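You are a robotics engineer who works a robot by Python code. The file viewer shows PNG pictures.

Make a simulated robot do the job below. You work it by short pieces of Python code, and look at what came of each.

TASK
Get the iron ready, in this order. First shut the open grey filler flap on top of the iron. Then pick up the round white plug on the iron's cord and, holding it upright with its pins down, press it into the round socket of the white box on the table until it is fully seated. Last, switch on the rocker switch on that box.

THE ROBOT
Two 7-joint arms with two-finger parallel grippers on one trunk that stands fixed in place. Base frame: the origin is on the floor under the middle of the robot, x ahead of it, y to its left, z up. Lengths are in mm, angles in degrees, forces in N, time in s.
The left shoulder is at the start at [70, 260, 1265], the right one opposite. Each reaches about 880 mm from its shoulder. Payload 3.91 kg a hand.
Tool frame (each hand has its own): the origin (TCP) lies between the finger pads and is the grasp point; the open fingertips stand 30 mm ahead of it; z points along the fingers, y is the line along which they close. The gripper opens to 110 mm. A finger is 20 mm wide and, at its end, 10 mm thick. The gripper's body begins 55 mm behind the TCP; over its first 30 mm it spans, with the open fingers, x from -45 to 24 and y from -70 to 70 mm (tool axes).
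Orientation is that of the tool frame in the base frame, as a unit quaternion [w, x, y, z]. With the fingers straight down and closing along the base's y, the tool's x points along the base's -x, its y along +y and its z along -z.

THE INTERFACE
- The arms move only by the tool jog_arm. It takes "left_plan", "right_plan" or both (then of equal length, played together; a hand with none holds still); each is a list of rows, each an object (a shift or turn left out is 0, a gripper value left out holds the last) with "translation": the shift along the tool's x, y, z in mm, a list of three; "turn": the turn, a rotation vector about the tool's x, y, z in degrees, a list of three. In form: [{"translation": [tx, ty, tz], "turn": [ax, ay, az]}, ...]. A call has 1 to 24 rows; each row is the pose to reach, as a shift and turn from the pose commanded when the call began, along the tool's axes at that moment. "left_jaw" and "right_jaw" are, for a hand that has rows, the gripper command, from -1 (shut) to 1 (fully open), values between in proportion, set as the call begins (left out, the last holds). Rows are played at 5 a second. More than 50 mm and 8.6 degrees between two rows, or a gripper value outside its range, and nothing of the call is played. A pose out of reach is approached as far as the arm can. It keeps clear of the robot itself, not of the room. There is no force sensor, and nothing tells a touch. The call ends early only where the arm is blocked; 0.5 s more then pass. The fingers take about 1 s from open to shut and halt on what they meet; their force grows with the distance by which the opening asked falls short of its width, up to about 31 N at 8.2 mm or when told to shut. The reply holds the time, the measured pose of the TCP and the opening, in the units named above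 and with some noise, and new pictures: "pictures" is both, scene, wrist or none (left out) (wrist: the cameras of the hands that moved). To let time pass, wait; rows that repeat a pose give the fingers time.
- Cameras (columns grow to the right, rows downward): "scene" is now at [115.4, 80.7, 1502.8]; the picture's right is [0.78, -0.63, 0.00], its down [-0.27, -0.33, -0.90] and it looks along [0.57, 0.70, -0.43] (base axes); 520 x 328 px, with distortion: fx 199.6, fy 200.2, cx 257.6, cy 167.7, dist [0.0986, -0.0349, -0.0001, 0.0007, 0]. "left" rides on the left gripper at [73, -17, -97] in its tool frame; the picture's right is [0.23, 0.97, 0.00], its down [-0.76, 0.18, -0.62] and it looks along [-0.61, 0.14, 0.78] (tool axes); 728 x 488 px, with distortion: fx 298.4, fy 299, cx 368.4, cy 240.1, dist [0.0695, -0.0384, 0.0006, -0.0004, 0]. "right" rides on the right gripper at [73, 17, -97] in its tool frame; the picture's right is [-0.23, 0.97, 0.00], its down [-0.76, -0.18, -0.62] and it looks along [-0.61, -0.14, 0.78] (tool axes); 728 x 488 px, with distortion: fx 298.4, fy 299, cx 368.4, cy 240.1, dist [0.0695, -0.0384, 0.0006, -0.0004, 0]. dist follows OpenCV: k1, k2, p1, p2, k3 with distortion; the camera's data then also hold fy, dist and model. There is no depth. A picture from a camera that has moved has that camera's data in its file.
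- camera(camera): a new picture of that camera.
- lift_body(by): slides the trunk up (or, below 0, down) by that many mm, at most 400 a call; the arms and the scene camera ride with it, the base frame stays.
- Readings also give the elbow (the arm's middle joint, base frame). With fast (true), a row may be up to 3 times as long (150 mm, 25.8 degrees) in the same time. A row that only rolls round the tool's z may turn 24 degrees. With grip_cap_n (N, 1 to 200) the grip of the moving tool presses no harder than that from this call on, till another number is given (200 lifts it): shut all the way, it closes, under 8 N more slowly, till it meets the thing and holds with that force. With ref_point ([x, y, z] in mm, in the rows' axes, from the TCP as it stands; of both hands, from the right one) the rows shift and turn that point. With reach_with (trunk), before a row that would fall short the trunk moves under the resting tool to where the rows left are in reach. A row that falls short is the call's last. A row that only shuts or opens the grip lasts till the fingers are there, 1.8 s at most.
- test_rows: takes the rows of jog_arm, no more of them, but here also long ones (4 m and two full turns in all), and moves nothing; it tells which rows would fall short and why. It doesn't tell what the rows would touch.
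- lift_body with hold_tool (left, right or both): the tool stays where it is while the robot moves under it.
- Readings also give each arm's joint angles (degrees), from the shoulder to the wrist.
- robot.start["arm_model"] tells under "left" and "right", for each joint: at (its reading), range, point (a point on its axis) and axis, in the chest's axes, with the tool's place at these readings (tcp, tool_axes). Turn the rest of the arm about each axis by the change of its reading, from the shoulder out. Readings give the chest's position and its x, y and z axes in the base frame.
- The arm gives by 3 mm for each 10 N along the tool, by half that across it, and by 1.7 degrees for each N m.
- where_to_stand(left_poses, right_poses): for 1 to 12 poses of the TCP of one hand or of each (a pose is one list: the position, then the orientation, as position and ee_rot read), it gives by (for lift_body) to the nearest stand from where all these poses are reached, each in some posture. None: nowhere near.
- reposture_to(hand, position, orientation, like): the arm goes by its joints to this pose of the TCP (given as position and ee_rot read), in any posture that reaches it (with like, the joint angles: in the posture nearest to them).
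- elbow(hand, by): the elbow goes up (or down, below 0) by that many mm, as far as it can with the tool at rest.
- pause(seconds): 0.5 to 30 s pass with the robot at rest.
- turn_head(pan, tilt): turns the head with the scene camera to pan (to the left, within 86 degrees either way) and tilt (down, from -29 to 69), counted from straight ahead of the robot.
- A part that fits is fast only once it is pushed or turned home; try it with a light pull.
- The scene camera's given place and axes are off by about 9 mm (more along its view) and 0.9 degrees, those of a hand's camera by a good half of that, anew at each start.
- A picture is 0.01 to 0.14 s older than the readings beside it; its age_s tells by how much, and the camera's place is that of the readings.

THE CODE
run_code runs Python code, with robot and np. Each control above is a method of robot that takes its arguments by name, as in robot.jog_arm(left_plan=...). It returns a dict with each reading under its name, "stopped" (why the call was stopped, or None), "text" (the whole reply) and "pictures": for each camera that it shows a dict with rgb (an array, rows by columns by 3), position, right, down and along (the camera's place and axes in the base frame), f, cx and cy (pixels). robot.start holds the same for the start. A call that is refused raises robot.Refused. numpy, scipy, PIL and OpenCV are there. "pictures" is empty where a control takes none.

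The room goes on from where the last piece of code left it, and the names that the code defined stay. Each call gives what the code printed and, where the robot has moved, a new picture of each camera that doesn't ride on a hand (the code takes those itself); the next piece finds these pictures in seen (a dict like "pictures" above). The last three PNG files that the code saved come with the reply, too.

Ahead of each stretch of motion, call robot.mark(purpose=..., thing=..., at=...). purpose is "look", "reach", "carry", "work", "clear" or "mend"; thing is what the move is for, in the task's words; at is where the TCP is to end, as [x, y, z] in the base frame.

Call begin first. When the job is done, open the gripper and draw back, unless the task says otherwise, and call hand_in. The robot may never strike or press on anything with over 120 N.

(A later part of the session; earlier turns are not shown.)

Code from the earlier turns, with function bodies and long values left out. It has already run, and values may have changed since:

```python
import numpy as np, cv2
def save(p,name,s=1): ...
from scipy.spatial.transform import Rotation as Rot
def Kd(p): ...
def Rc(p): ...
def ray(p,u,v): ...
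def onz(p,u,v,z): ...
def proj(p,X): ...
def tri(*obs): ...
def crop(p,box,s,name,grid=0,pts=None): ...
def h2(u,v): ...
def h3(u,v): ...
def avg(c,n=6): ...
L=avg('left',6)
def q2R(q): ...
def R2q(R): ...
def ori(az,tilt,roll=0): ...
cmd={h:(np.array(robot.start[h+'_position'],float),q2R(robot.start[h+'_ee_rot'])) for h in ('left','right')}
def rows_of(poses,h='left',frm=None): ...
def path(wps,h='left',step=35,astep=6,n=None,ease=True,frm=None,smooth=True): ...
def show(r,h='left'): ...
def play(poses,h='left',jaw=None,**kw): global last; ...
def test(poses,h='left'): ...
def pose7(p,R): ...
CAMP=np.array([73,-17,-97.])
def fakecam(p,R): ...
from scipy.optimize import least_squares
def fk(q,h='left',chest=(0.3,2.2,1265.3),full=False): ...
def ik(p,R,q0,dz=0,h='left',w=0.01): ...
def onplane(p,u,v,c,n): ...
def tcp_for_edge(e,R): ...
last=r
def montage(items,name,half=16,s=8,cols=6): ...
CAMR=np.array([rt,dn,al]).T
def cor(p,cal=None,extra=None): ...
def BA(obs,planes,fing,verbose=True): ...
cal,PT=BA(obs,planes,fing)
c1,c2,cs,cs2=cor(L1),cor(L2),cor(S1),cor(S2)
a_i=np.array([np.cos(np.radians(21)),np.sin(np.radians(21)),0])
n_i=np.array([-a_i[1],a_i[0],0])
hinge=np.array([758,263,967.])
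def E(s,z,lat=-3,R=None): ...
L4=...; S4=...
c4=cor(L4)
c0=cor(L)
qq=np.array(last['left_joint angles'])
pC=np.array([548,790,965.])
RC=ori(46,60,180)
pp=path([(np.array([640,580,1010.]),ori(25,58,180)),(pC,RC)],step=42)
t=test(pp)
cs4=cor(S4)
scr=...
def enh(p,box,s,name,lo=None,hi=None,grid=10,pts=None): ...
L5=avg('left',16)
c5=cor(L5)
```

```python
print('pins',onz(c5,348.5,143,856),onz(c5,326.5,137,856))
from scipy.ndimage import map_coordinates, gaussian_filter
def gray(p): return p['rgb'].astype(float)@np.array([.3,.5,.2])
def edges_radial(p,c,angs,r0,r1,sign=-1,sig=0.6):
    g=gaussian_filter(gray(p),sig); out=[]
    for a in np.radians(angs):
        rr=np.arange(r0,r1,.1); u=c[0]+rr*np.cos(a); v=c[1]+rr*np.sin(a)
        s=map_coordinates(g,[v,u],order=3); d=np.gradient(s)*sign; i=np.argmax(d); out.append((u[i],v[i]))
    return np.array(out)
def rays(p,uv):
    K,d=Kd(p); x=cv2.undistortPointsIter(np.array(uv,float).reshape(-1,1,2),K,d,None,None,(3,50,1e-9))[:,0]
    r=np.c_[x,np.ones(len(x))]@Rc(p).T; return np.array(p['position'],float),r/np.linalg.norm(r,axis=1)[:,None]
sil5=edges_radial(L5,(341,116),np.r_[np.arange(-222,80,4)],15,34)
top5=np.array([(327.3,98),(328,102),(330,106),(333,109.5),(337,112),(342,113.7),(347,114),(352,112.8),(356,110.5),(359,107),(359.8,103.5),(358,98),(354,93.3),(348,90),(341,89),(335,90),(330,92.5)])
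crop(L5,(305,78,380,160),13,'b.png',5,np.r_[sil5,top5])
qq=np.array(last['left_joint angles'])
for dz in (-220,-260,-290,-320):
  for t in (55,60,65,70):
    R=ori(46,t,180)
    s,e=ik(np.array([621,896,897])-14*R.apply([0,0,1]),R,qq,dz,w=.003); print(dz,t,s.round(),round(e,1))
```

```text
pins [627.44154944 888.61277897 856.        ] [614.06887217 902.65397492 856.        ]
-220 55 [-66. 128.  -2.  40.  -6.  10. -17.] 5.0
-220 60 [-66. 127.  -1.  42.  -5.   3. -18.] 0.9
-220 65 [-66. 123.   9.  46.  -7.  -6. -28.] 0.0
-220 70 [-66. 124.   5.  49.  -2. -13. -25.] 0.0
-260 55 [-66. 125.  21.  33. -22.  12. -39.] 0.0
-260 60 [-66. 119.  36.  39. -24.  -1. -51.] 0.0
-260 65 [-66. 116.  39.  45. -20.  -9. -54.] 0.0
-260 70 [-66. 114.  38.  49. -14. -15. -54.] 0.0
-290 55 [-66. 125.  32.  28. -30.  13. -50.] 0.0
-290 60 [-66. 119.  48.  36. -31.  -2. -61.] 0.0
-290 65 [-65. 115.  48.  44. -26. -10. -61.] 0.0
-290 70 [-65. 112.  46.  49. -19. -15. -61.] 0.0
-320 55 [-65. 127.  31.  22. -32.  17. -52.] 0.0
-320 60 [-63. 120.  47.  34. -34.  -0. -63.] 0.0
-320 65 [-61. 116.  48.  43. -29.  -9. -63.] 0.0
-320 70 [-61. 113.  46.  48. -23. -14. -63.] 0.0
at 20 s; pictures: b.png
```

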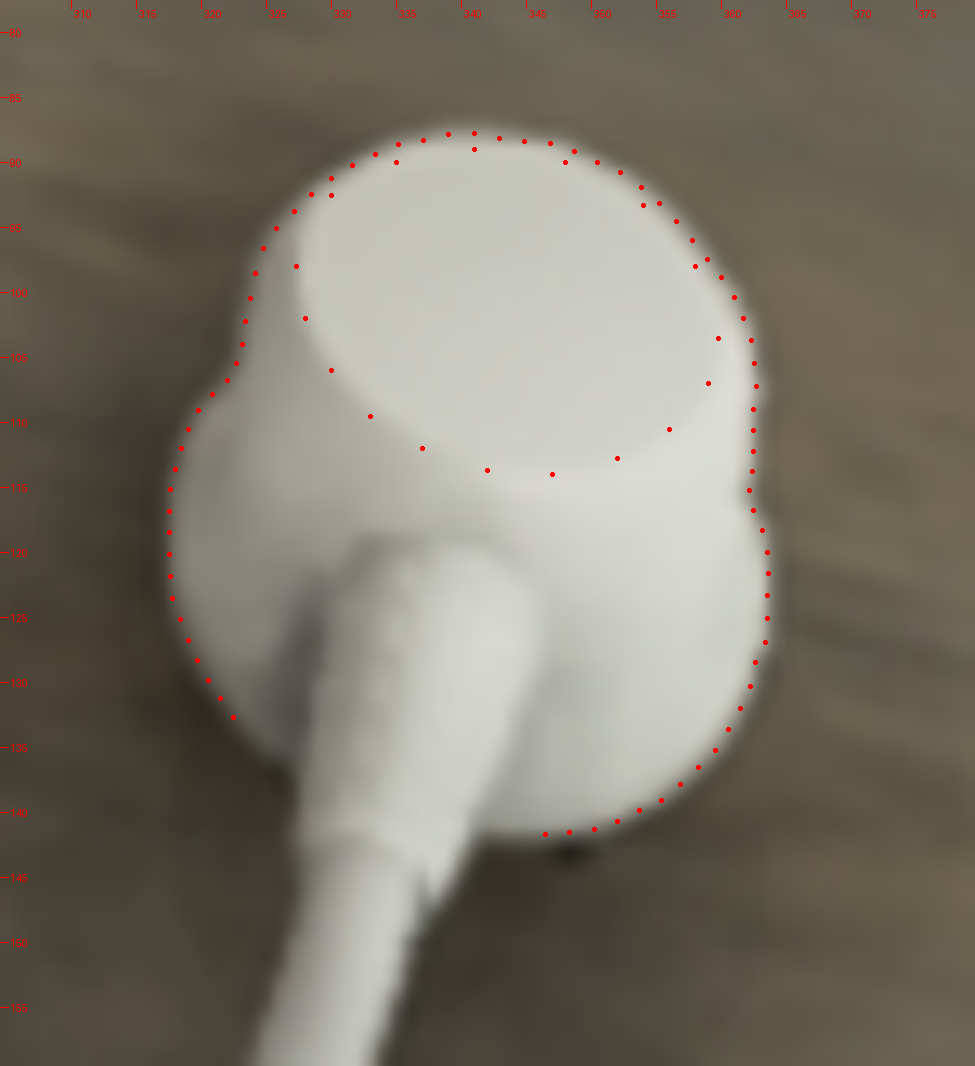

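```python
def poly_sdf(P,V):
    d=np.full(P.shape[:-1],1e9); inside=np.zeros(P.shape[:-1],bool)
    for i in range(len(V)):
        a=V[i];b=V[(i+1)%len(V)];e=b-a;w=P-a
        t=np.clip((w@e)/(e@e+1e-12),0,1); d=np.minimum(d,np.linalg.norm(w-t[...,None]*e,axis=-1))
        c=((a[1]>P[...,1])!=(b[1]>P[...,1]))&(P[...,0]<a[0]+(P[...,1]-a[1])*e[0]/(e[1]+1e-12)); inside^=c
    return np.where(inside,-d,d)
def profile(sh):
    r1,h1,r2,h1b,r2b,h2,r3,h3=sh
    return np.array([(-30,0),(r1,0),(r1,h1),(r2,h1b),(r2b,h2),(r3,h3),(-30,h3)],float)
def axis_of(t): a=np.array([np.tan(np.radians(t[0])),np.tan(np.radians(t[1])),1]); return a/np.linalg.norm(a)
def sil_res(o,r,B,ax,sh):
    t0=(r@(B+12*ax-o))[:,None]+np.arange(-28,28,.1)[None]
    X=o+t0[...,None]*r[:,None,:]-B; z=X@ax; rad=np.linalg.norm(X-z[...,None]*ax,axis=-1)
    return poly_sdf(np.stack([rad,z],-1),profile(sh)).min(1)
def circ_res(o,r,C,ax,rad):
    t=((C-o)@ax)/(r@ax); return np.linalg.norm(o+t[:,None]*r-C,axis=1)-rad
o5,rs5=rays(c5,sil5); _,rt5=rays(c5,top5)
def f(x):
    B=x[:3];ax=axis_of(x[3:5]);sh=x[5:]
    return np.r_[sil_res(o5,rs5,B,ax,sh)/.2,circ_res(o5,rt5,B+sh[7]*ax,ax,sh[6])/.3,((B-19*ax)[2]-856)/.3,(sh[3]-sh[1]-1.5)/1.5,(sh[2]-sh[4])/.7]
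x0=np.r_[622,897,875,0,0,18.5,6,16,8,15.5,22,13.5,25]
s=least_squares(f,x0,loss='soft_l1',diff_step=None,x_scale=1); 
print(s.cost,s.x.round(2)); print(np.sqrt(np.diag(np.linalg.pinv(s.jac.T@s.jac))).round(2))
Bp=s.x[:3];axp=axis_of(s.x[3:5]);shp=s.x[5:]; print('pin mid',Bp-19*axp,'top',Bp+shp[7]*axp)
print(proj(cs,[Bp,Bp+shp[7]*axp]),proj(cs4,[Bp-19*axp,Bp,Bp+shp[7]*axp]))
print('sleeve',[onz(c5,u,v,z).round(1) for u,v,z in [(338,125,889),(332.5,146,884),(332.5,146,889)]])
```

```text
20.49899630660476 [ 6.2209e+02  8.9662e+02  8.7497e+02 -9.0000e-02 -8.0000e-02  1.8330e+01
  4.1000e+00  1.6190e+01  6.0900e+00  1.4390e+01  2.0400e+01  1.1720e+01
  2.2340e+01]
[0.21 0.23 0.3  0.31 0.31 0.06 0.29 0.38 1.62 0.09 0.16 0.11 0.2 ]
pin mid [622.12371768 896.6503385  855.97340554] top [622.05924522 896.59192091 897.31707997]
[[234.20697805 197.92043143]
 [233.97367772 194.55156904]] [[231.83778644 165.40413677]
 [231.59270279 162.0725026 ]
 [231.29775847 158.08625682]]
sleeve [array([610.7, 886.6, 889. ]), array([598.9, 876.2, 884. ]), array([596.3, 873.3, 889. ])]
at 20 s; pictures: none, as the robot has not moved
```

```python
RG=ori(43,62,180); zG=RG.apply([0,0,1])
pG=Bp+[0,0,19]-19*zG; print(pG)
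pPre=pG-42*zG+[0,0,4]; print(pPre, proj(fakecam(pPre,RG),[Bp,Bp+[0,0,22]]))
pp=path([(pPre,RG)],n=4)
t=test(pp+path([(pG,RG),(pG+6*zG,RG)],frm=pp[-1],n=5))
print(robot.where_to_stand(left_poses=[pose7(pG+8*zG,RG)])['text'])
for dz in (-220,-250,-270):
    s_,e=ik(pG,RG,qq,dz,w=.003); print(dz,s_.round(),round(e,2),fk(s_,chest=np.array([0,1,1265+dz]),full=True)[2][3:6].round().tolist())
```

```text
[609.82489581 885.18228464 902.89332316]
[582.70352221 859.8911946  926.6111288 ] [[361.19316562 191.92940268]
 [368.04369373 171.55464389]]
every row is in reach
by: None
-220 [-66. 120.  18.  44. -10.  -1. -37.] 0.0 [[263.0, 583.0, 1099.0], [436.0, 724.0, 1030.0], [487.0, 770.0, 992.0]]
-250 [-66. 116.  37.  44. -20.  -3. -54.] 0.0 [[246.0, 593.0, 1067.0], [435.0, 726.0, 1030.0], [487.0, 770.0, 992.0]]
-270 [-66. 115.  46.  43. -25.  -4. -61.] 0.0 [[242.0, 595.0, 1048.0], [434.0, 728.0, 1031.0], [487.0, 770.0, 992.0]]
at 20 s; pictures: scene
```

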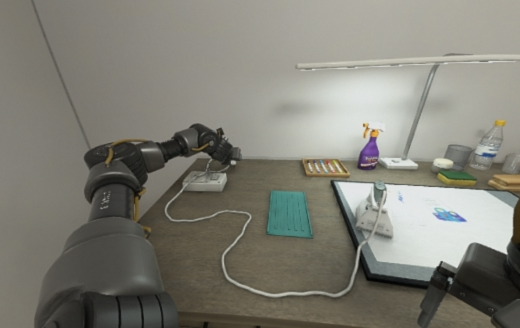

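```python
robot.mark(purpose='reach',thing='round white plug',at=[float(x) for x in pG])
r=play(pp)
def snap(n=12):
    rs=[robot.camera(camera='left') for i in range(n)]
    ps=[r['pictures']['left'] for r in rs]
    p=dict(ps[-1]); p['rgbf']=np.mean([q['rgb'].astype(float) for q in ps],0); p['rgb']=p['rgbf'].round().astype(np.uint8)
    for k in ['position','right','down','along']: p[k]=np.mean([q[k] for q in ps],0)
    p['cam']='left'
    Rt=Rot.from_matrix(Rc(p)@CAMR.T); p['tool']=(p['position']-Rt.apply(CAMP),Rt)
    print('cam pos sd',np.std([q['position'] for q in ps],0).round(2),'tool',p['tool'][0].round(2),'err',(p['tool'][0]-cmd['left'][0]).round(2),(Rt*cmd['left'][1].inv()).as_rotvec(degrees=True).round(2))
    return p
L6=snap(16); c6=cor(L6)
def circle3(C,ax,rad,n=36):
    e1=np.cross(ax,[0,1,0]);e1/=np.linalg.norm(e1);e2=np.cross(ax,e1);a=np.linspace(0,2*np.pi,n,endpoint=False)
    return C+rad*(np.cos(a)[:,None]*e1+np.sin(a)[:,None]*e2)
u,v=proj(c6,Bp+[0,0,10])[0].astype(int)
save(L6,'a.png',2); crop(L6,(u-55,v-50,u+55,v+80),9,'b.png',10,proj(c6,np.r_[circle3(Bp,axp,shp[0]),circle3(Bp+shp[7]*axp,axp,shp[6])]))
```

```text
t 21.0 stopped None pos [583.4 860.1 929.5] err [0.7 0.2 2.9] rot err [-0.1  0.3 -0.2] grip 74.0
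  joints [-56.4, 107.9, 38.0, 60.1, -24.4, -14.6, -59.8] elbow [197.2, 613.3, 1100.6] chest [-0.2, 1.5, 1047.2]
cam pos sd [0. 0. 0.] tool [582.38 860.39 928.68] err [-0.33  0.5   2.07] [-0.12  0.33 -0.1 ]
at 21 s; pictures: scene, a.png, b.png
```

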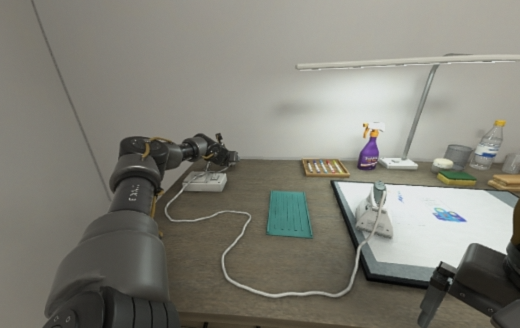

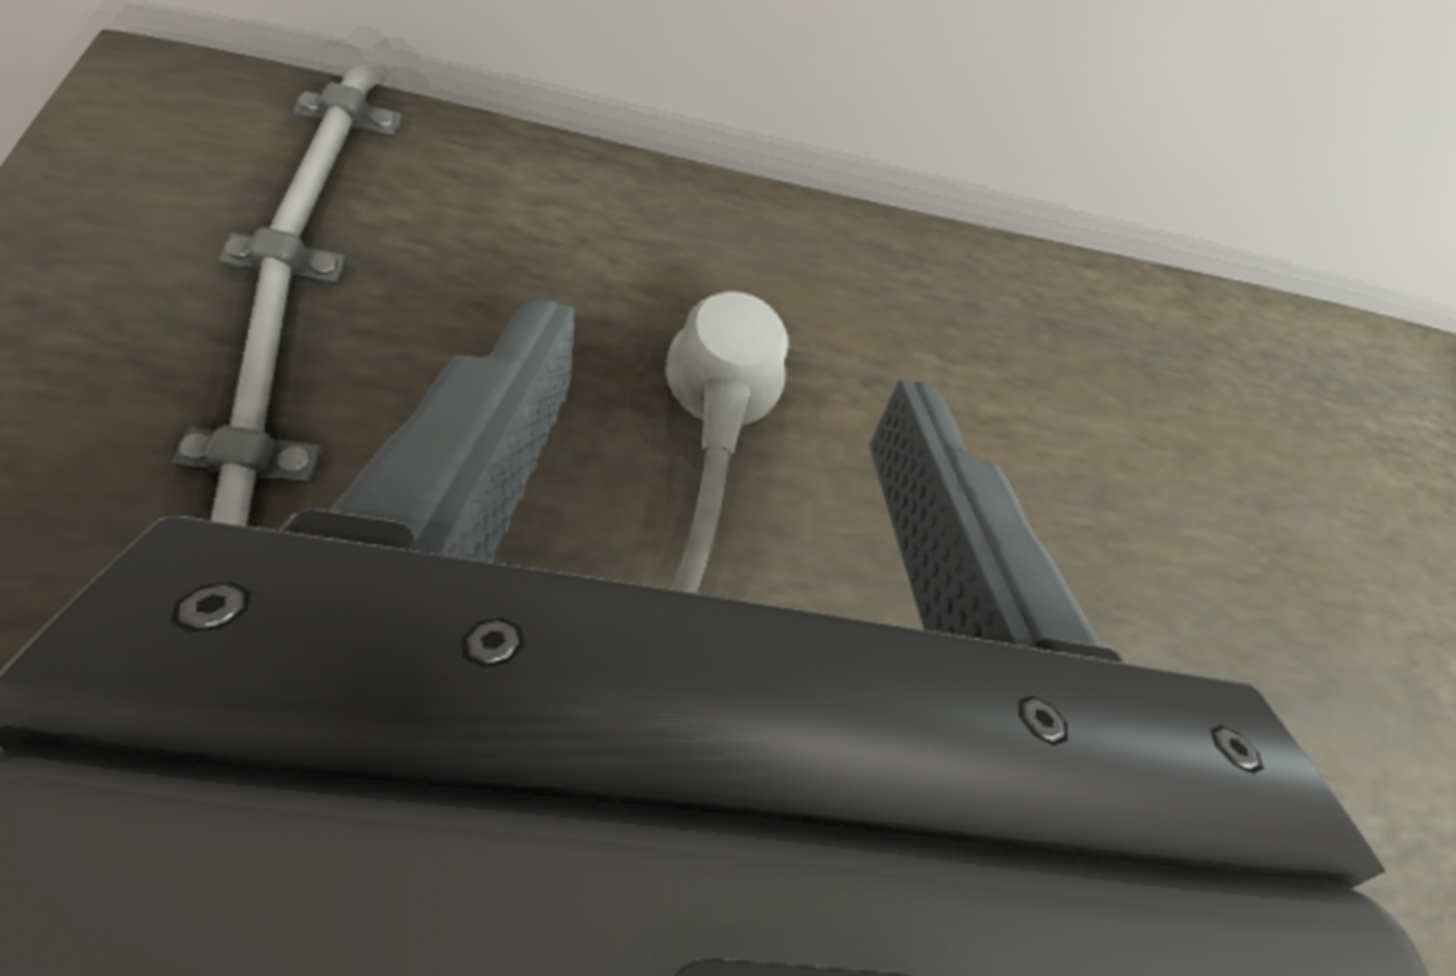

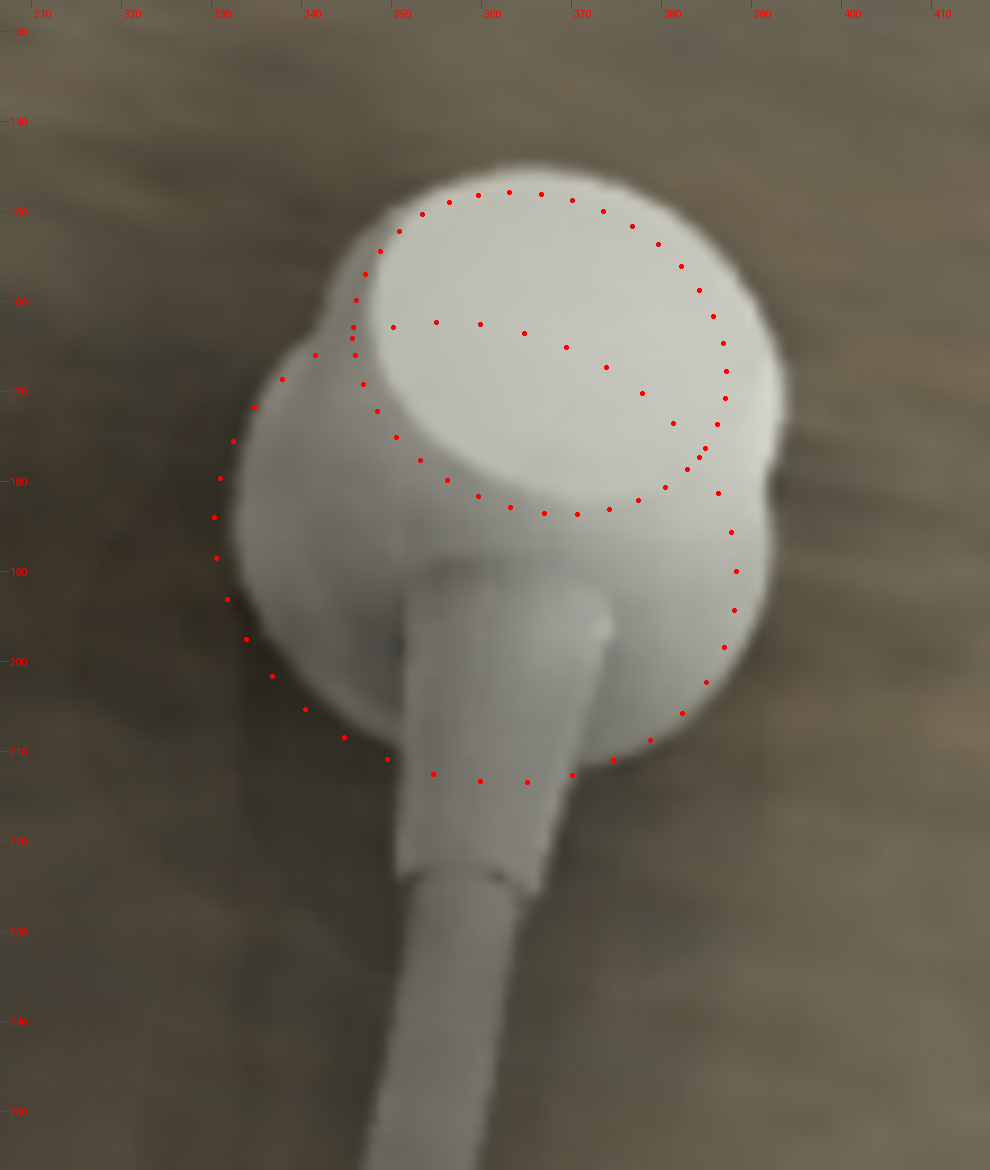

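```python
def gray(p): return (p['rgbf'] if 'rgbf' in p else p['rgb'].astype(float))@np.array([.3,.5,.2])
def ortho(p,x0,y0,x1,y1,z,res=0.7,mask=None):
    xs=np.arange(x0,x1,res);ys=np.arange(y0,y1,res);X,Y=np.meshgrid(xs,ys)
    P=np.c_[X.ravel(),Y.ravel(),np.full(X.size,z)]
    Xc=(P-p['position'])@Rc(p); xn=Xc[:,:2]/Xc[:,2:]; r2=(xn**2).sum(1); k=p['dist']
    d=1+k[0]*r2+k[1]*r2**2
    u=p['f']*(xn[:,0]*d+2*k[2]*xn[:,0]*xn[:,1]+k[3]*(r2+2*xn[:,0]**2))+p['cx']; v=p['fy']*(xn[:,1]*d+k[2]*(r2+2*xn[:,1]**2)+2*k[3]*xn[:,0]*xn[:,1])+p['cy']
    bad=(Xc[:,2]<10)|(r2>2.3); u[bad]=-99
    u=u.reshape(X.shape).astype(np.float32);v=v.reshape(X.shape).astype(np.float32)
    im=cv2.remap(gray(p).astype(np.float32),u,v,cv2.INTER_CUBIC)
    m=np.ones(p['rgb'].shape[:2],np.uint8) if mask is None else mask
    return im,cv2.remap(m,u,v,cv2.INTER_NEAREST)>0
def gmask(polys=()):
    m=np.ones((488,728),np.uint8)
    cv2.fillPoly(m,[np.array([(0,330),(76,252),(630,336),(700,440),(728,470),(728,488),(0,488)])],0)
    for pl in polys: cv2.fillPoly(m,[np.array(pl)],0)
    m[:3]=0;m[:,:3]=0;m[:,-3:]=0
    return m
F74=[[(135,262),(222,172),(262,145),(292,148),(292,190),(250,290)],[(446,185),(468,185),(505,228),(565,330),(458,320),(430,222)]]
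def match(A,B,box,z,mA,mB,half=20,stepn=24,res=.7,sr=8,thr=.75):
    a,ma=ortho(cor(A),*box,z,res,mA);b,mb=ortho(cor(B),*box,z,res,mB)
    hp=lambda g:gaussian_filter(g,1.2)-gaussian_filter(g,6)
    a=hp(a);b=hp(b);out=[]
    for i in range(half+sr+8,a.shape[0]-half-sr-8,stepn):
        for j in range(half+sr+8,a.shape[1]-half-sr-8,stepn):
            e=half+sr+6
            if not(ma[i-half-6:i+half+7,j-half-6:j+half+7].all() and mb[i-e:i+e+1,j-e:j+e+1].all()): continue
            c=cv2.matchTemplate(b[i-half-sr:i+half+sr+1,j-half-sr:j+half+sr+1],a[i-half:i+half+1,j-half:j+half+1],cv2.TM_CCOEFF_NORMED)
            k,l=np.unravel_index(c.argmax(),c.shape)
            if c.max()<thr or min(k,l)==0 or max(k,l)==2*sr: continue
            g=np.array([(c[k,l+1]-c[k,l-1])/2,(c[k+1,l]-c[k-1,l])/2]);H=np.array([[c[k,l+1]+c[k,l-1]-2*c[k,l],(c[k+1,l+1]+c[k-1,l-1]-c[k+1,l-1]-c[k-1,l+1])/4],[0,c[k+1,l]+c[k-1,l]-2*c[k,l]]]);H[1,0]=H[0,1]
            d=-np.linalg.solve(H,g)+[l-sr,k-sr]
            XA=np.array([box[0]+j*res,box[1]+i*res,z]);XB=XA+np.r_[d*res,0]
            out.append((proj(cor(A),XA)[0],proj(cor(B),XB)[0],XA,d*res,c.max()))
    return out
m5=gmask(F74+[[(305,80),(375,80),(375,160),(320,230),(250,280),(240,240),(300,180)],[(175,0),(728,0),(728,330),(670,330),(670,140)],[(175,0),(230,10),(185,270),(110,270)]])
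m6=gmask(F74+[[(325,138),(400,138),(400,215),(360,300),(325,300)],[(0,0),(728,0),(728,172),(50,20),(0,90)],[(140,30),(205,40),(165,270),(80,270)]])
M56=match(L5,L6,(480,700,800,1100),856,m5,m6)
print(len(M56)); 
T=np.array([tri((c5,*m[0]),(c6,*m[1]))[0] for m in M56]); print(T[:,2].round(1)); print(np.array([m[3] for m in M56]).mean(0))
print([tri((c5,*m[0]),(c6,*m[1]))[1][0] for m in M56])
sil6=edges_radial(L6,(364,179),np.arange(-232,70,3),22,42)
top6=edges_radial(L6,(369,164),np.arange(60,215,7),13,25)
crop(L6,(u-55,v-50,u+55,v+80),9,'b.png',10,np.r_[sil6,top6])
o6,rs6=rays(c6,sil6); _,rt6=rays(c6,top6)
def f(x):
    B=x[:3];ax=axis_of(x[3:5]);sh=x[5:13];B6=B+x[13:16]
    return np.r_[sil_res(o5,rs5,B,ax,sh)/.2,circ_res(o5,rt5,B+sh[7]*ax,ax,sh[6])/.4,sil_res(o6,rs6,B6,ax,sh)/.15,circ_res(o6,rt6,B6+sh[7]*ax,ax,sh[6])/.3,((B-19*ax)[2]-856)/2,(sh[3]-sh[1]-1.5)/1.5,x[13:16]/.5]
s=least_squares(f,np.r_[s.x[:13],0,0,0],loss='soft_l1'); np.set_printoptions(suppress=True)
print(s.cost,s.x.round(2)); print(np.sqrt(np.diag(np.linalg.pinv(s.jac.T@s.jac))).round(2))
```

```text
28
[857.1 857.1 857.2 857.3 857.3 857.3 857.2 857.3 857.4 857.5 857.2 857.4
 857.5 857.5 857.5 857.6 857.7 857.8 858.  858.  857.7 858.1 858.  858.
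 858.1 858.2 858.5 850.7]
[ 2.56414863 -0.46177437]
[0.8, 0.8, 0.8, 0.8, 0.8, 0.8, 0.8, 0.8, 0.8, 0.8, 0.8, 0.8, 0.8, 0.8, 0.8, 0.8, 0.8, 0.8, 0.8, 0.8, 0.8, 0.8, 0.8, 0.8, 0.8, 0.8, 0.8, 0.6]
63.791353249402285 [621.17 895.62 876.44   0.06   0.07  18.18   3.91  16.41   5.09  14.35
  20.07  11.7   22.42   1.43  -0.02   0.41]
[0.6  0.64 0.96 0.19 0.18 0.1  0.09 0.29 1.52 0.11 0.12 0.11 0.23 0.21
 0.34 0.3 ]
at 21 s; pictures: b.png
```

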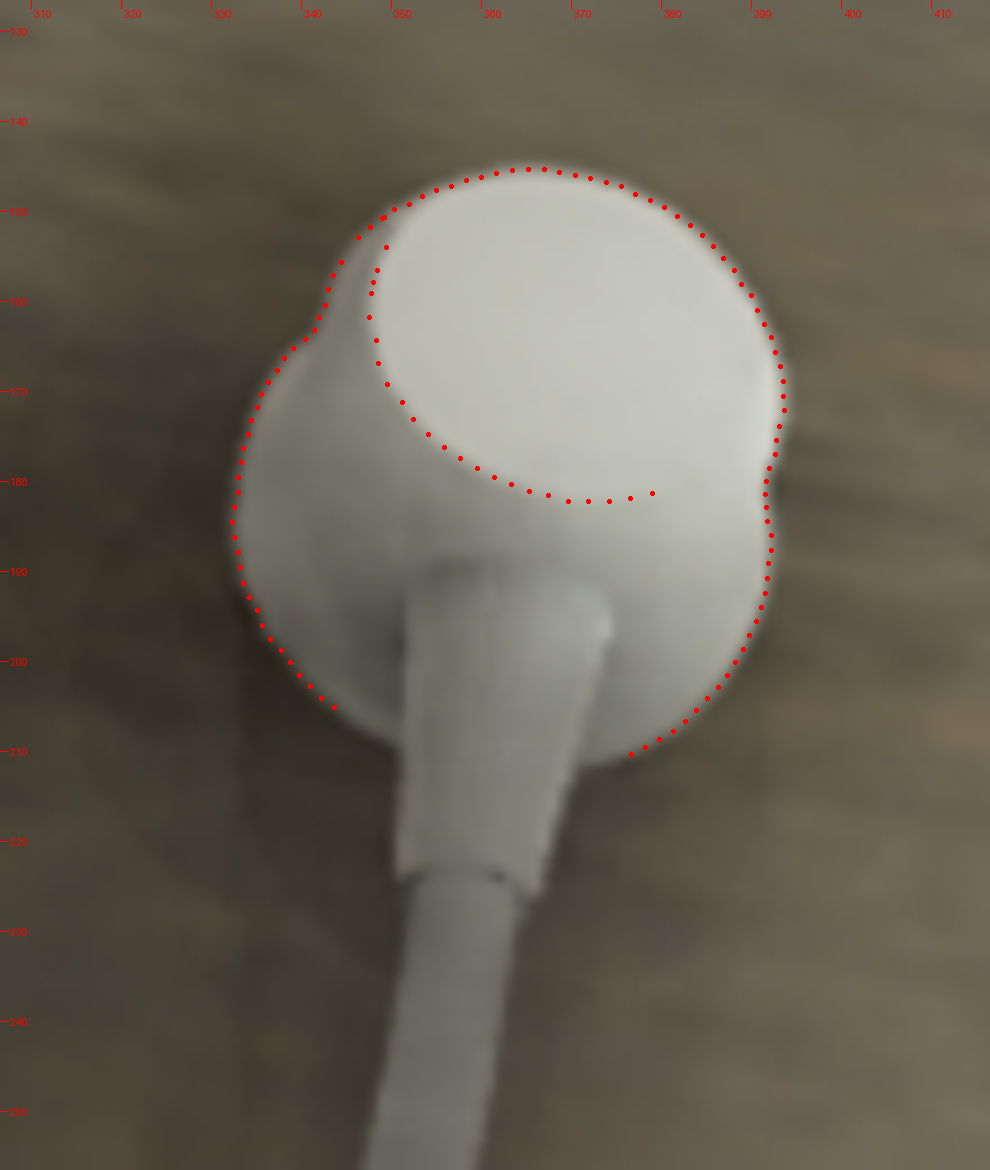

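```python
shp=s.x[5:13].copy(); B5=s.x[:3].copy(); B6=B5+s.x[13:16]
def edges_line(p,a,b,n,w=3,sign=1,sig=.6):
    g=gaussian_filter(gray(p),sig);a=np.array(a,float);b=np.array(b,float);d=(b-a)/np.linalg.norm(b-a);nn=np.array([d[1],-d[0]]);out=[]
    for t in np.linspace(0,1,n):
        c=a+t*(b-a);rr=np.arange(-w,w,.05);P=c+rr[:,None]*nn
        e=np.gradient(map_coordinates(g,[P[:,1],P[:,0]],order=3)); i=np.argmax(e*sign if sign else abs(e)); out.append(P[i])
    return np.array(out)
sl6=edges_line(L6,(351.3,195),(350.5,222),14,sign=0); sr6=edges_line(L6,(373.5,200),(366.8,224),14,sign=0)
sl5=edges_line(L5,(329.3,124),(327.3,141),9,2,sign=0); sr5=edges_line(L5,(345.3,128),(339,145),9,2,sign=0)
def sleeve_res(c,uv,B,ax,phi,h,ra,rb):
    o,r=rays(c,uv); d=np.array([np.cos(np.radians(phi)),np.sin(np.radians(phi)),0]); d=d-ax*(d@ax); d/=np.linalg.norm(d); A=B+h*ax
    t0=(r@(A+25*d-o))[:,None]+np.arange(-20,20,.05)[None]; X=o+t0[...,None]*r[:,None,:]-A; s_=X@d
    return (np.linalg.norm(X-s_[...,None]*d,axis=-1)-(ra+(rb-ra)*(s_-16)/18)).min(1)
up=np.array([0,0,1.])
g=least_squares(lambda x:np.r_[sleeve_res(c6,np.r_[sl6,sr6],B6,up,*x),sleeve_res(c5,np.r_[sl5,sr5],B5,up,*x)]/.15,[222,12,6,4.5],loss='soft_l1')
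print(g.x,g.cost,np.sqrt(np.diag(np.linalg.inv(g.jac.T@g.jac))))
for h in (10,12,14,16):
    g2=least_squares(lambda x:sleeve_res(c6,np.r_[sl6,sr6],B6,up,x[0],h,x[1],x[2])/.15,[222,6,4.5],loss='soft_l1'); print(h,g2.x,g2.cost)
d5=[onz(c5,348.5,143,857.4)-B5,onz(c5,326.5,137,857.4)-B5]; print(d5)
print('tool-frame plug base',L6['tool'][1].inv().apply(B6-L6['tool'][0]))
```

```text
[222.09117518  14.27825013   6.06509877   4.25269048] 10.654569142624487 [0.07068759 0.30959504 0.06007193 0.06012873]
10 [223.14705342   6.03939541   4.12875579] 8.676174713215923
12 [222.61517408   6.1021587    4.15901361] 4.459016794889709
14 [222.12992722   6.15632989   4.20306024] 2.385162164824235
16 [221.69130101   6.20443535   4.25151467] 2.2261163891152327
[array([  5.46198458,  -7.80228421, -19.03991641]), array([ -7.82313917,   6.1469813 , -19.03991641])]
tool-frame plug base [-20.27639435   1.71355054  71.62346083]
at 21 s; pictures: none, as the robot has not moved
```

```python
want=B6+[0,0,19]-19*zG
pG=cmd['left'][0]+(want-L6['tool'][0])+[0,0,0.3]; print(pG)
pp=path([(pG,RG)],n=5)
t=test(pp)
if 'every row' in t['text']:
    robot.mark(purpose='reach',thing='round white plug',at=[float(x) for x in pG])
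    r=play(pp,jaw=0.0)
    L7=snap(6); c7=cor(L7)
    def plug_edges(p,B,ax,skip=(60,125),stepa=3):
        c=cor(p); cen=proj(c,B+10*ax)[0]
        V=profile(shp)[1:-1]; allp=np.concatenate([proj(c,circle3(B+z*ax,ax,r_,180)) for r_,z in V])
        d=allp-cen; ang=np.degrees(np.arctan2(d[:,1],d[:,0])); rad=np.linalg.norm(d,axis=1); out=[]
        for a in np.arange(skip[1]-360,skip[0],stepa):
            k=np.abs((ang-a+180)%360-180)<1.5; r0=rad[k].max(); out.append(edges_radial(p,cen,[a],r0-5,r0+5)[0])
        return np.array(out)
    def fit_plug(p,B,ax0=(0,0),e=None,free=True,**kw):
        if e is None: e=plug_edges(p,B,axis_of(ax0),**kw)
        o,r_=rays(cor(p),e)
        s=least_squares(lambda x:np.r_[sil_res(o,r_,x[:3],axis_of(x[3:]),shp)/.12,(x[3:]-ax0)/(10 if free else .01)],np.r_[B,ax0],loss='soft_l1')
        print('plug fit',s.x.round(2),'cost',round(s.cost,1),'sd',np.sqrt(np.diag(np.linalg.inv(s.jac.T@s.jac))).round(2),'tool-frame',p['tool'][1].inv().apply(s.x[:3]-p['tool'][0]).round(2))
        return s.x,e
    x7,e7=fit_plug(L7,B6,free=False)
    print('wanted tool-frame',RG.inv().apply(B6-want))
    crop(L7,(280,140,460,310),6,'b.png',10,e7)
```

```text
[610.65711161 883.65648575 902.9984847 ]
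every row is in reach
t 22.4 stopped None pos [609.9 883.1 903.9] err [-0.8 -0.6  0.9] rot err [-0.1  0.3 -0.2] grip 54.7
  joints [-67.2, 118.3, 25.3, 44.2, -12.9, -2.2, -43.7] elbow [256.8, 583.9, 1096.3] chest [0.0, 1.1, 1047.0]
cam pos sd [0. 0. 0.] tool [610.79 883.05 903.16] err [ 0.14 -0.6   0.16] [-0.06  0.38 -0.15]
plug fit [622.82 894.3  874.61   0.    -0.  ] cost 262.7 sd [0.09 0.08 0.16 0.01 0.01] tool-frame [-17.32   0.04  28.05]
wanted tool-frame [-16.77600426  -0.          27.91995969]
at 22 s; pictures: scene, b.png
```

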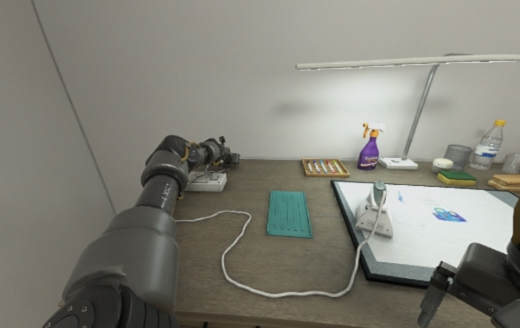

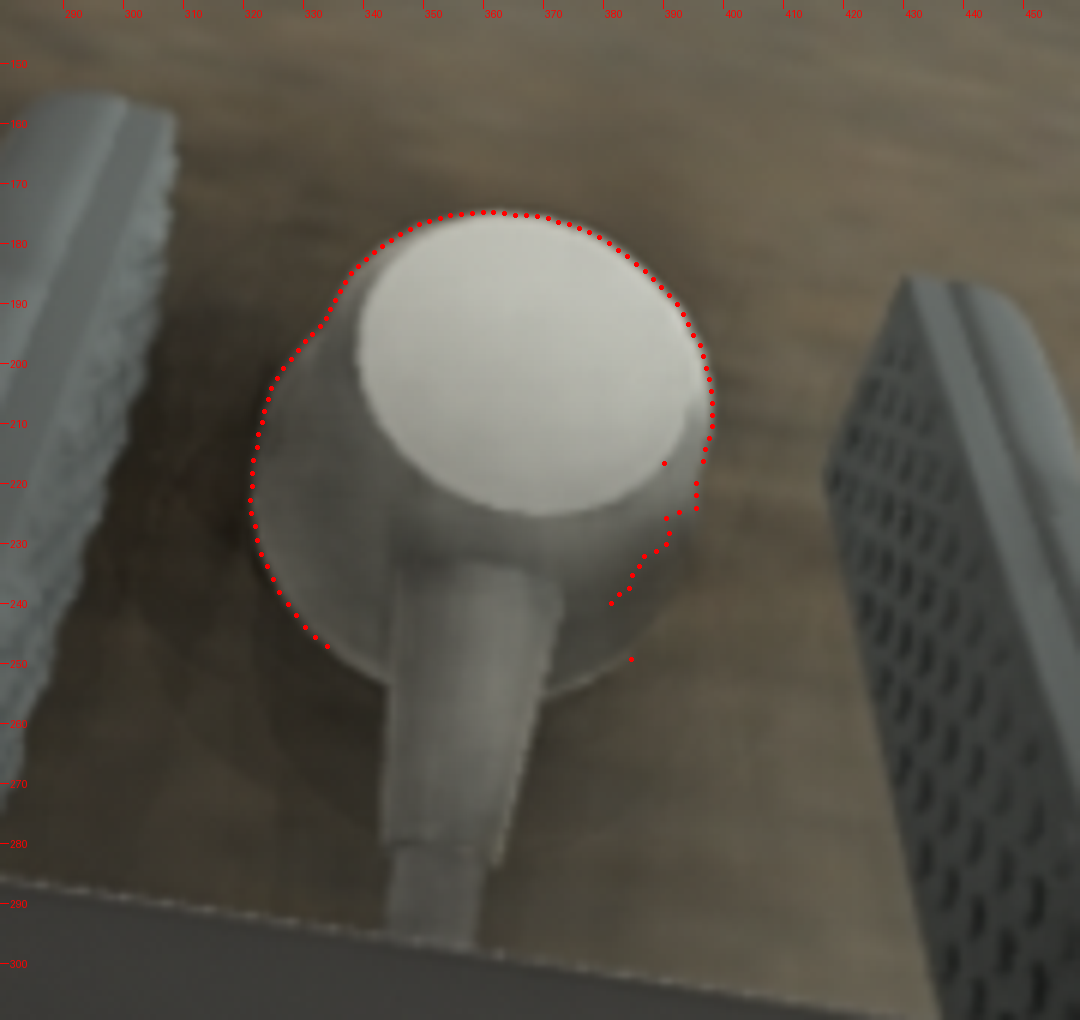

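```python
L7=snap(16)
r=play([(pG,RG)],jaw=-1)
L8=snap(16)
enh(L7,(300,160,430,310),7,'a.png',lo=20,hi=200); enh(L8,(300,160,430,310),7,'b.png',lo=20,hi=200)
```

```text
cam pos sd [0. 0. 0.] tool [610.79 883.05 903.16] err [ 0.14 -0.6   0.16] [-0.06  0.38 -0.15]
t 22.9 stopped None pos [610.3 883.6 905.6] err [-0.4 -0.1  2.6] rot err [-0.1  0.3 -0. ] grip 31.1
  joints [-67.4, 118.4, 25.4, 43.9, -12.9, -1.9, -43.6] elbow [256.6, 586.6, 1094.9] chest [-0.2, 1.4, 1046.9]
cam pos sd [0. 0. 0.] tool [609.5  884.42 905.2 ] err [-1.15  0.76  2.2 ] [-0.21  0.26 -0.1 ]
at 23 s; pictures: scene, a.png, b.png
```

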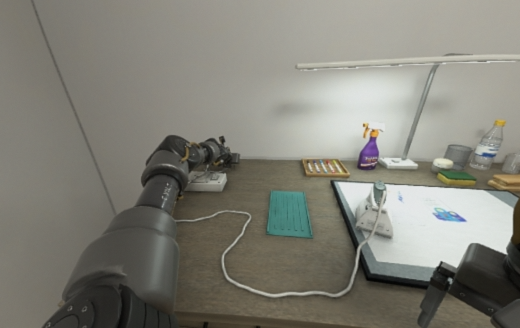

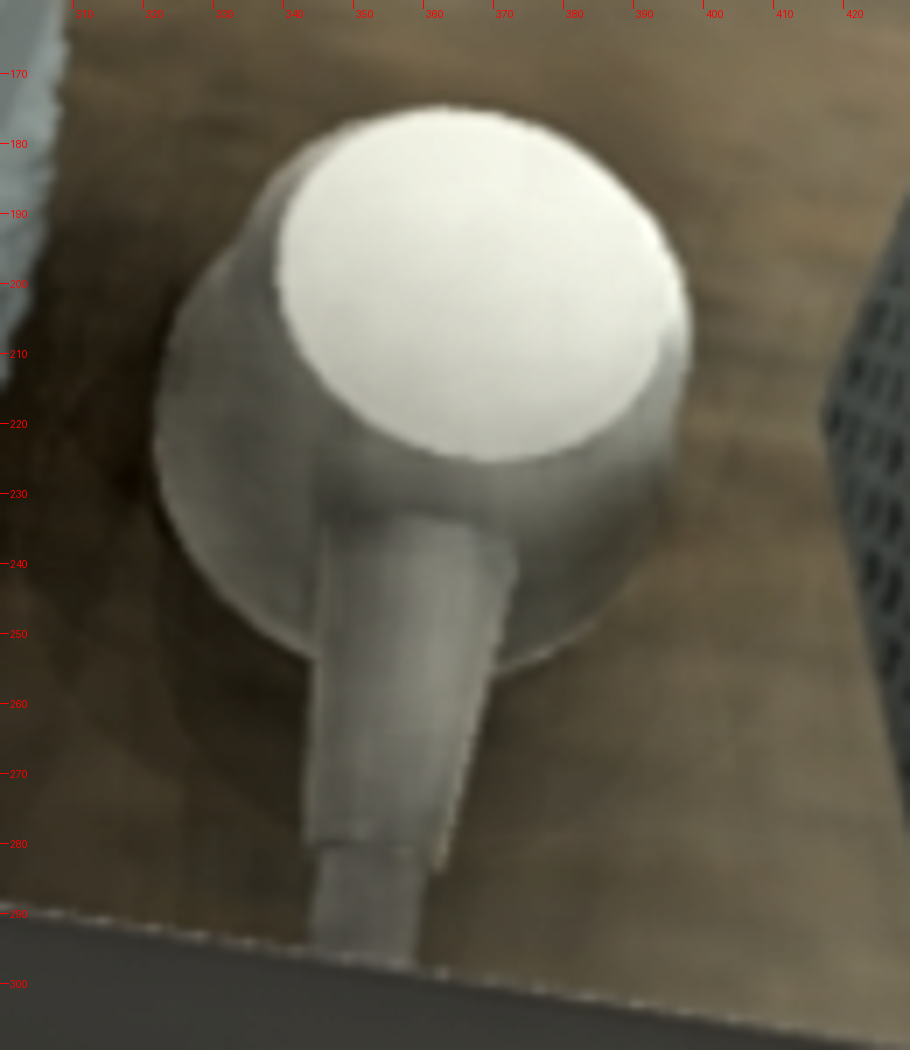

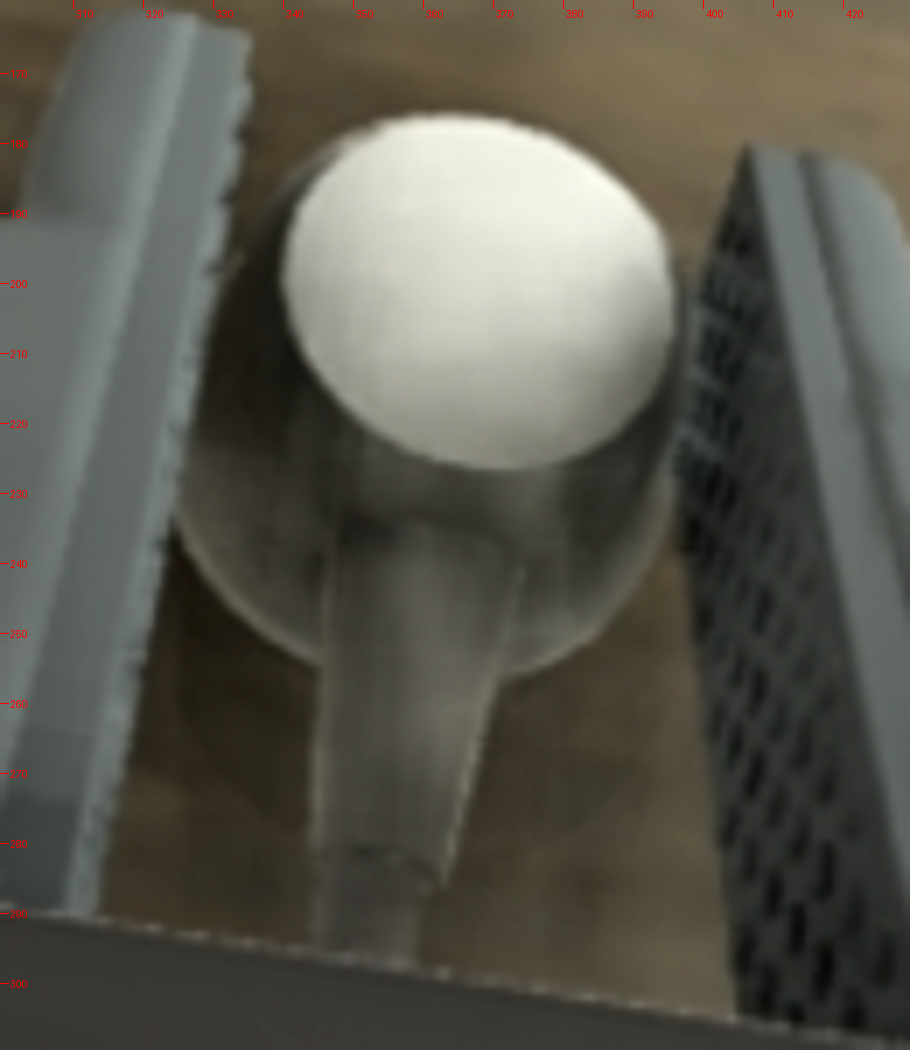

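```python
pA=np.array([440,755,1125.])
pp=path([(pG+[-6,-6,45],RG),(np.array([550,830,1060.]),RG),(pA,RG)],step=30)
print(len(pp))
t=test(pp)
if 'every row' in t['text']:
    robot.mark(purpose='carry',thing='round white plug',at=[395,822,935])
    r=play(pp)
    L9=snap(8); S9=avg('scene',6); S9['cam']='scene'
    save(L9,'a.png',2); crop(S9,(110,60,330,300),5,'b.png',20)
```

```text
12
every row is in reach
t 25.8 stopped None pos [ 439.3  755.9 1128.3] err [-0.7  0.9  3.3] rot err [-0.1  0.4 -0.3] grip 31.1
  joints [23.9, 110.9, -2.3, 97.1, -65.2, -21.3, -48.9] elbow [43.5, 613.4, 1180.9] chest [-0.2, 0.2, 1044.5]
cam pos sd [0. 0. 0.] tool [ 438.16  756.26 1126.95] err [-1.84  1.26  1.95] [-0.12  0.37 -0.26]
at 26 s; pictures: scene, a.png, b.png
```

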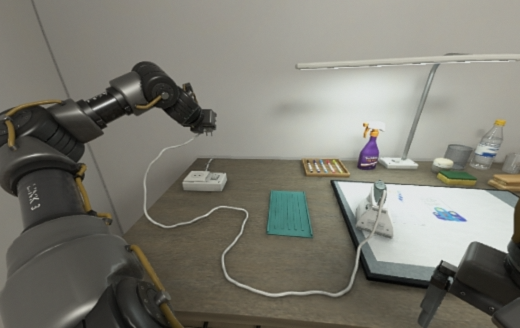

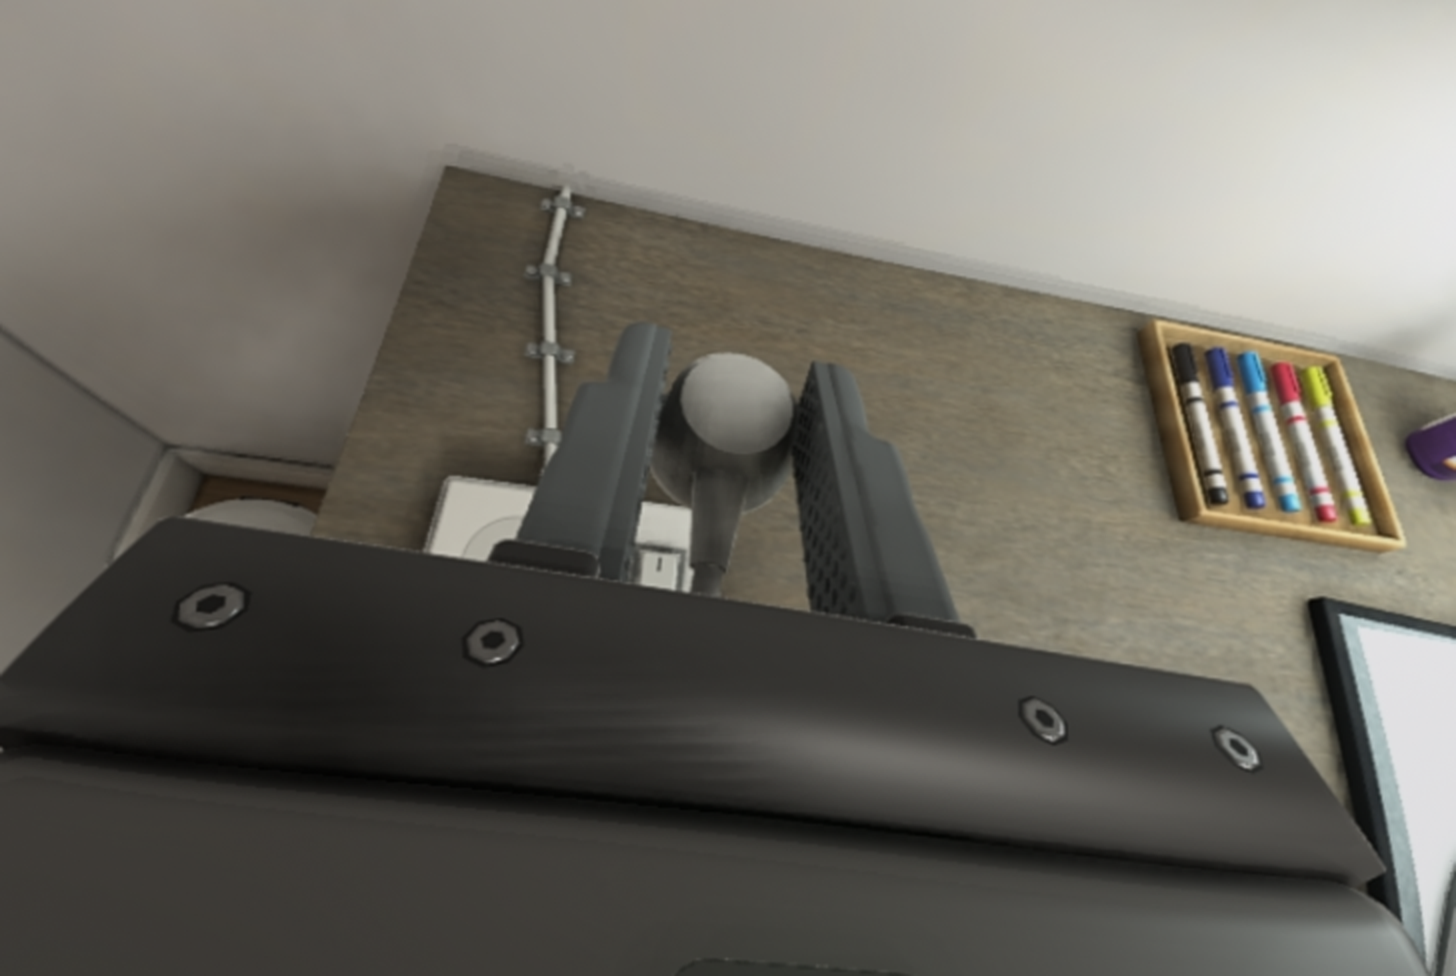

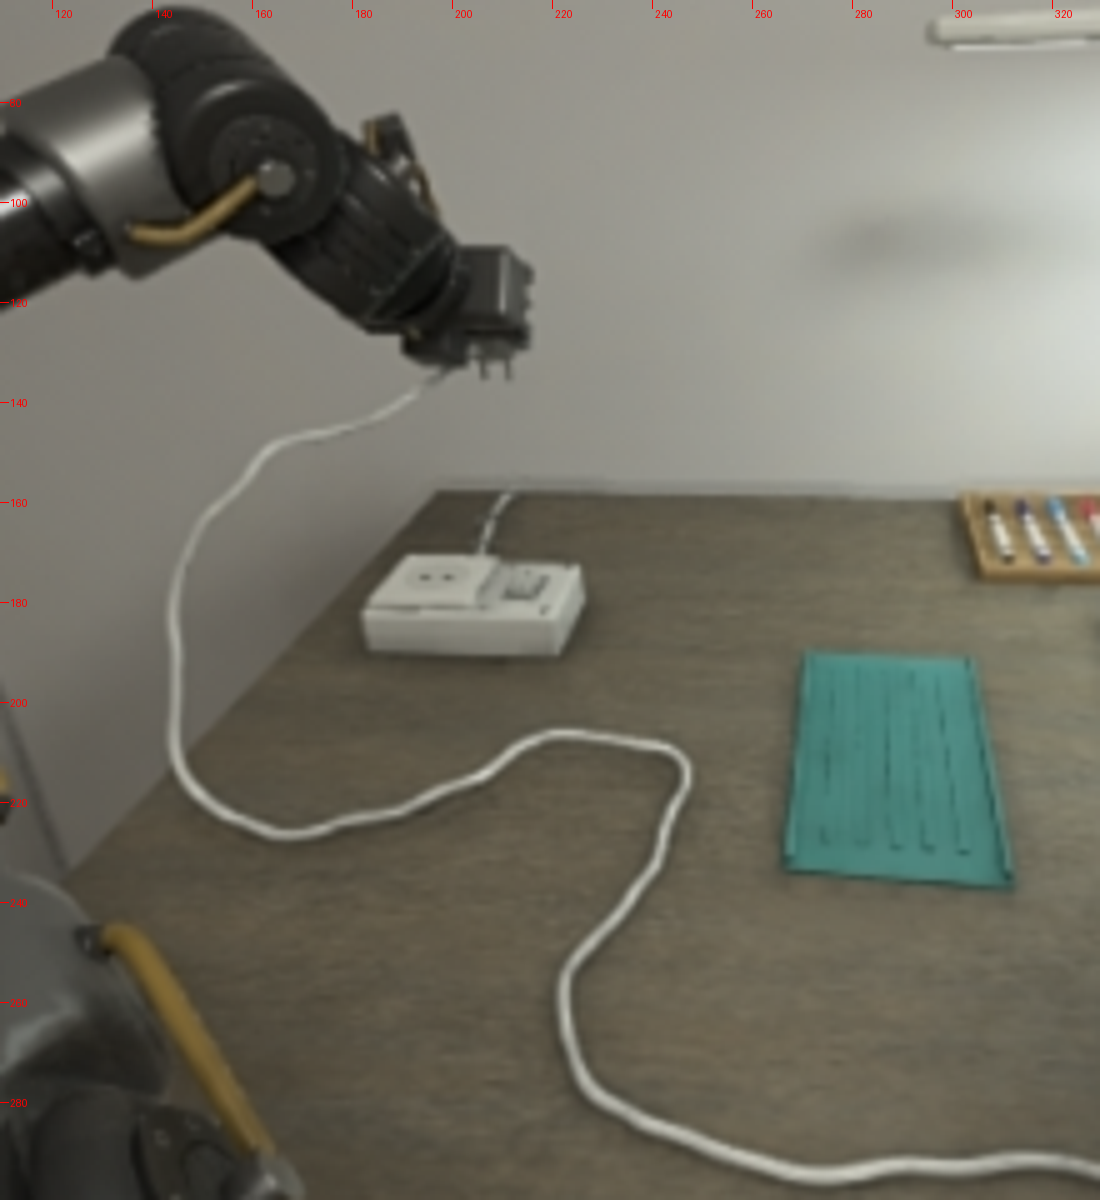

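```python
cs9=cor(S9)
print('holes',tri((c0,573.7,171),(cs9,199.3,175)),tri((c0,588.6,164.4),(cs9,194.6,174.9)))
Sk=np.array([405,833,899.]); fw=np.array([np.cos(np.radians(44)),np.sin(np.radians(44)),0]); lf=np.array([-fw[1],fw[0],0])
Bt=np.array([-17.3,0,28.])
for back,right,upv in [(85,0,40),(95,0,40),(85,20,45),(100,0,35),(105,10,45)]:
    p=Sk-back*fw-right*lf+[0,0,upv]-RG.apply(Bt); fc=fakecam(p,RG); fc['cam']='left'
    print(back,right,upv,p.round(),proj(cor(fc),[Sk+9.5*lf,Sk-9.5*lf,Sk-75*lf]).round().tolist())
```

```text
holes (array([410.9, 822.4, 900.7]), [0.3, 0.3]) (array([396.9, 836.5, 900.6]), [0.1, 0.1])
85 0 40 [332. 763. 967.] [[349.0, 140.0], [374.0, 146.0], [458.0, 164.0]]
95 0 40 [325. 756. 967.] [[350.0, 129.0], [375.0, 135.0], [457.0, 153.0]]
85 20 45 [346. 748. 972.] [[320.0, 139.0], [346.0, 144.0], [430.0, 163.0]]
100 0 35 [321. 752. 962.] [[352.0, 119.0], [377.0, 125.0], [460.0, 144.0]]
105 10 45 [324. 742. 972.] [[338.0, 121.0], [362.0, 127.0], [442.0, 145.0]]
at 26 s; pictures: none, as the robot has not moved
```

```python
Sk=np.array([404,829.5,900.5])
RS=ori(45,62,180)
pV=Sk-78*fw+[0,0,38]-RS.apply(Bt); print(pV)
pp=path([(np.array([375,745,1050.]),ori(44,62,180)),(pV,RS)],step=28)
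t=test(pp)
if 'every row' in t['text']:
    robot.mark(purpose='carry',thing='round white plug',at=[float(x) for x in Sk+[0,0,22]-RS.apply(Bt)])
    r=play(pp)
    L10=snap(16); S10=avg('scene',6); S10['cam']='scene'
    save(L10,'a.png',2); enh(L10,(270,70,540,300),5,'b.png')
```

```text
[336.15304602 763.57819755 966.92019711]
every row is in reach
t 28.0 stopped None pos [335.4 763.1 968.5] err [-0.8 -0.5  1.6] rot err [-0.2  0.1 -0.1] grip 31.1
  joints [64.3, 119.8, -66.9, 117.3, -38.2, -31.6, -53.8] elbow [-73.6, 603.3, 1128.0] chest [-0.4, 0.1, 1044.5]
cam pos sd [0. 0. 0.] tool [334.9  764.29 970.08] err [-1.26  0.72  3.16] [-0.22  0.16 -0.11]
at 28 s; pictures: scene, a.png, b.png
```

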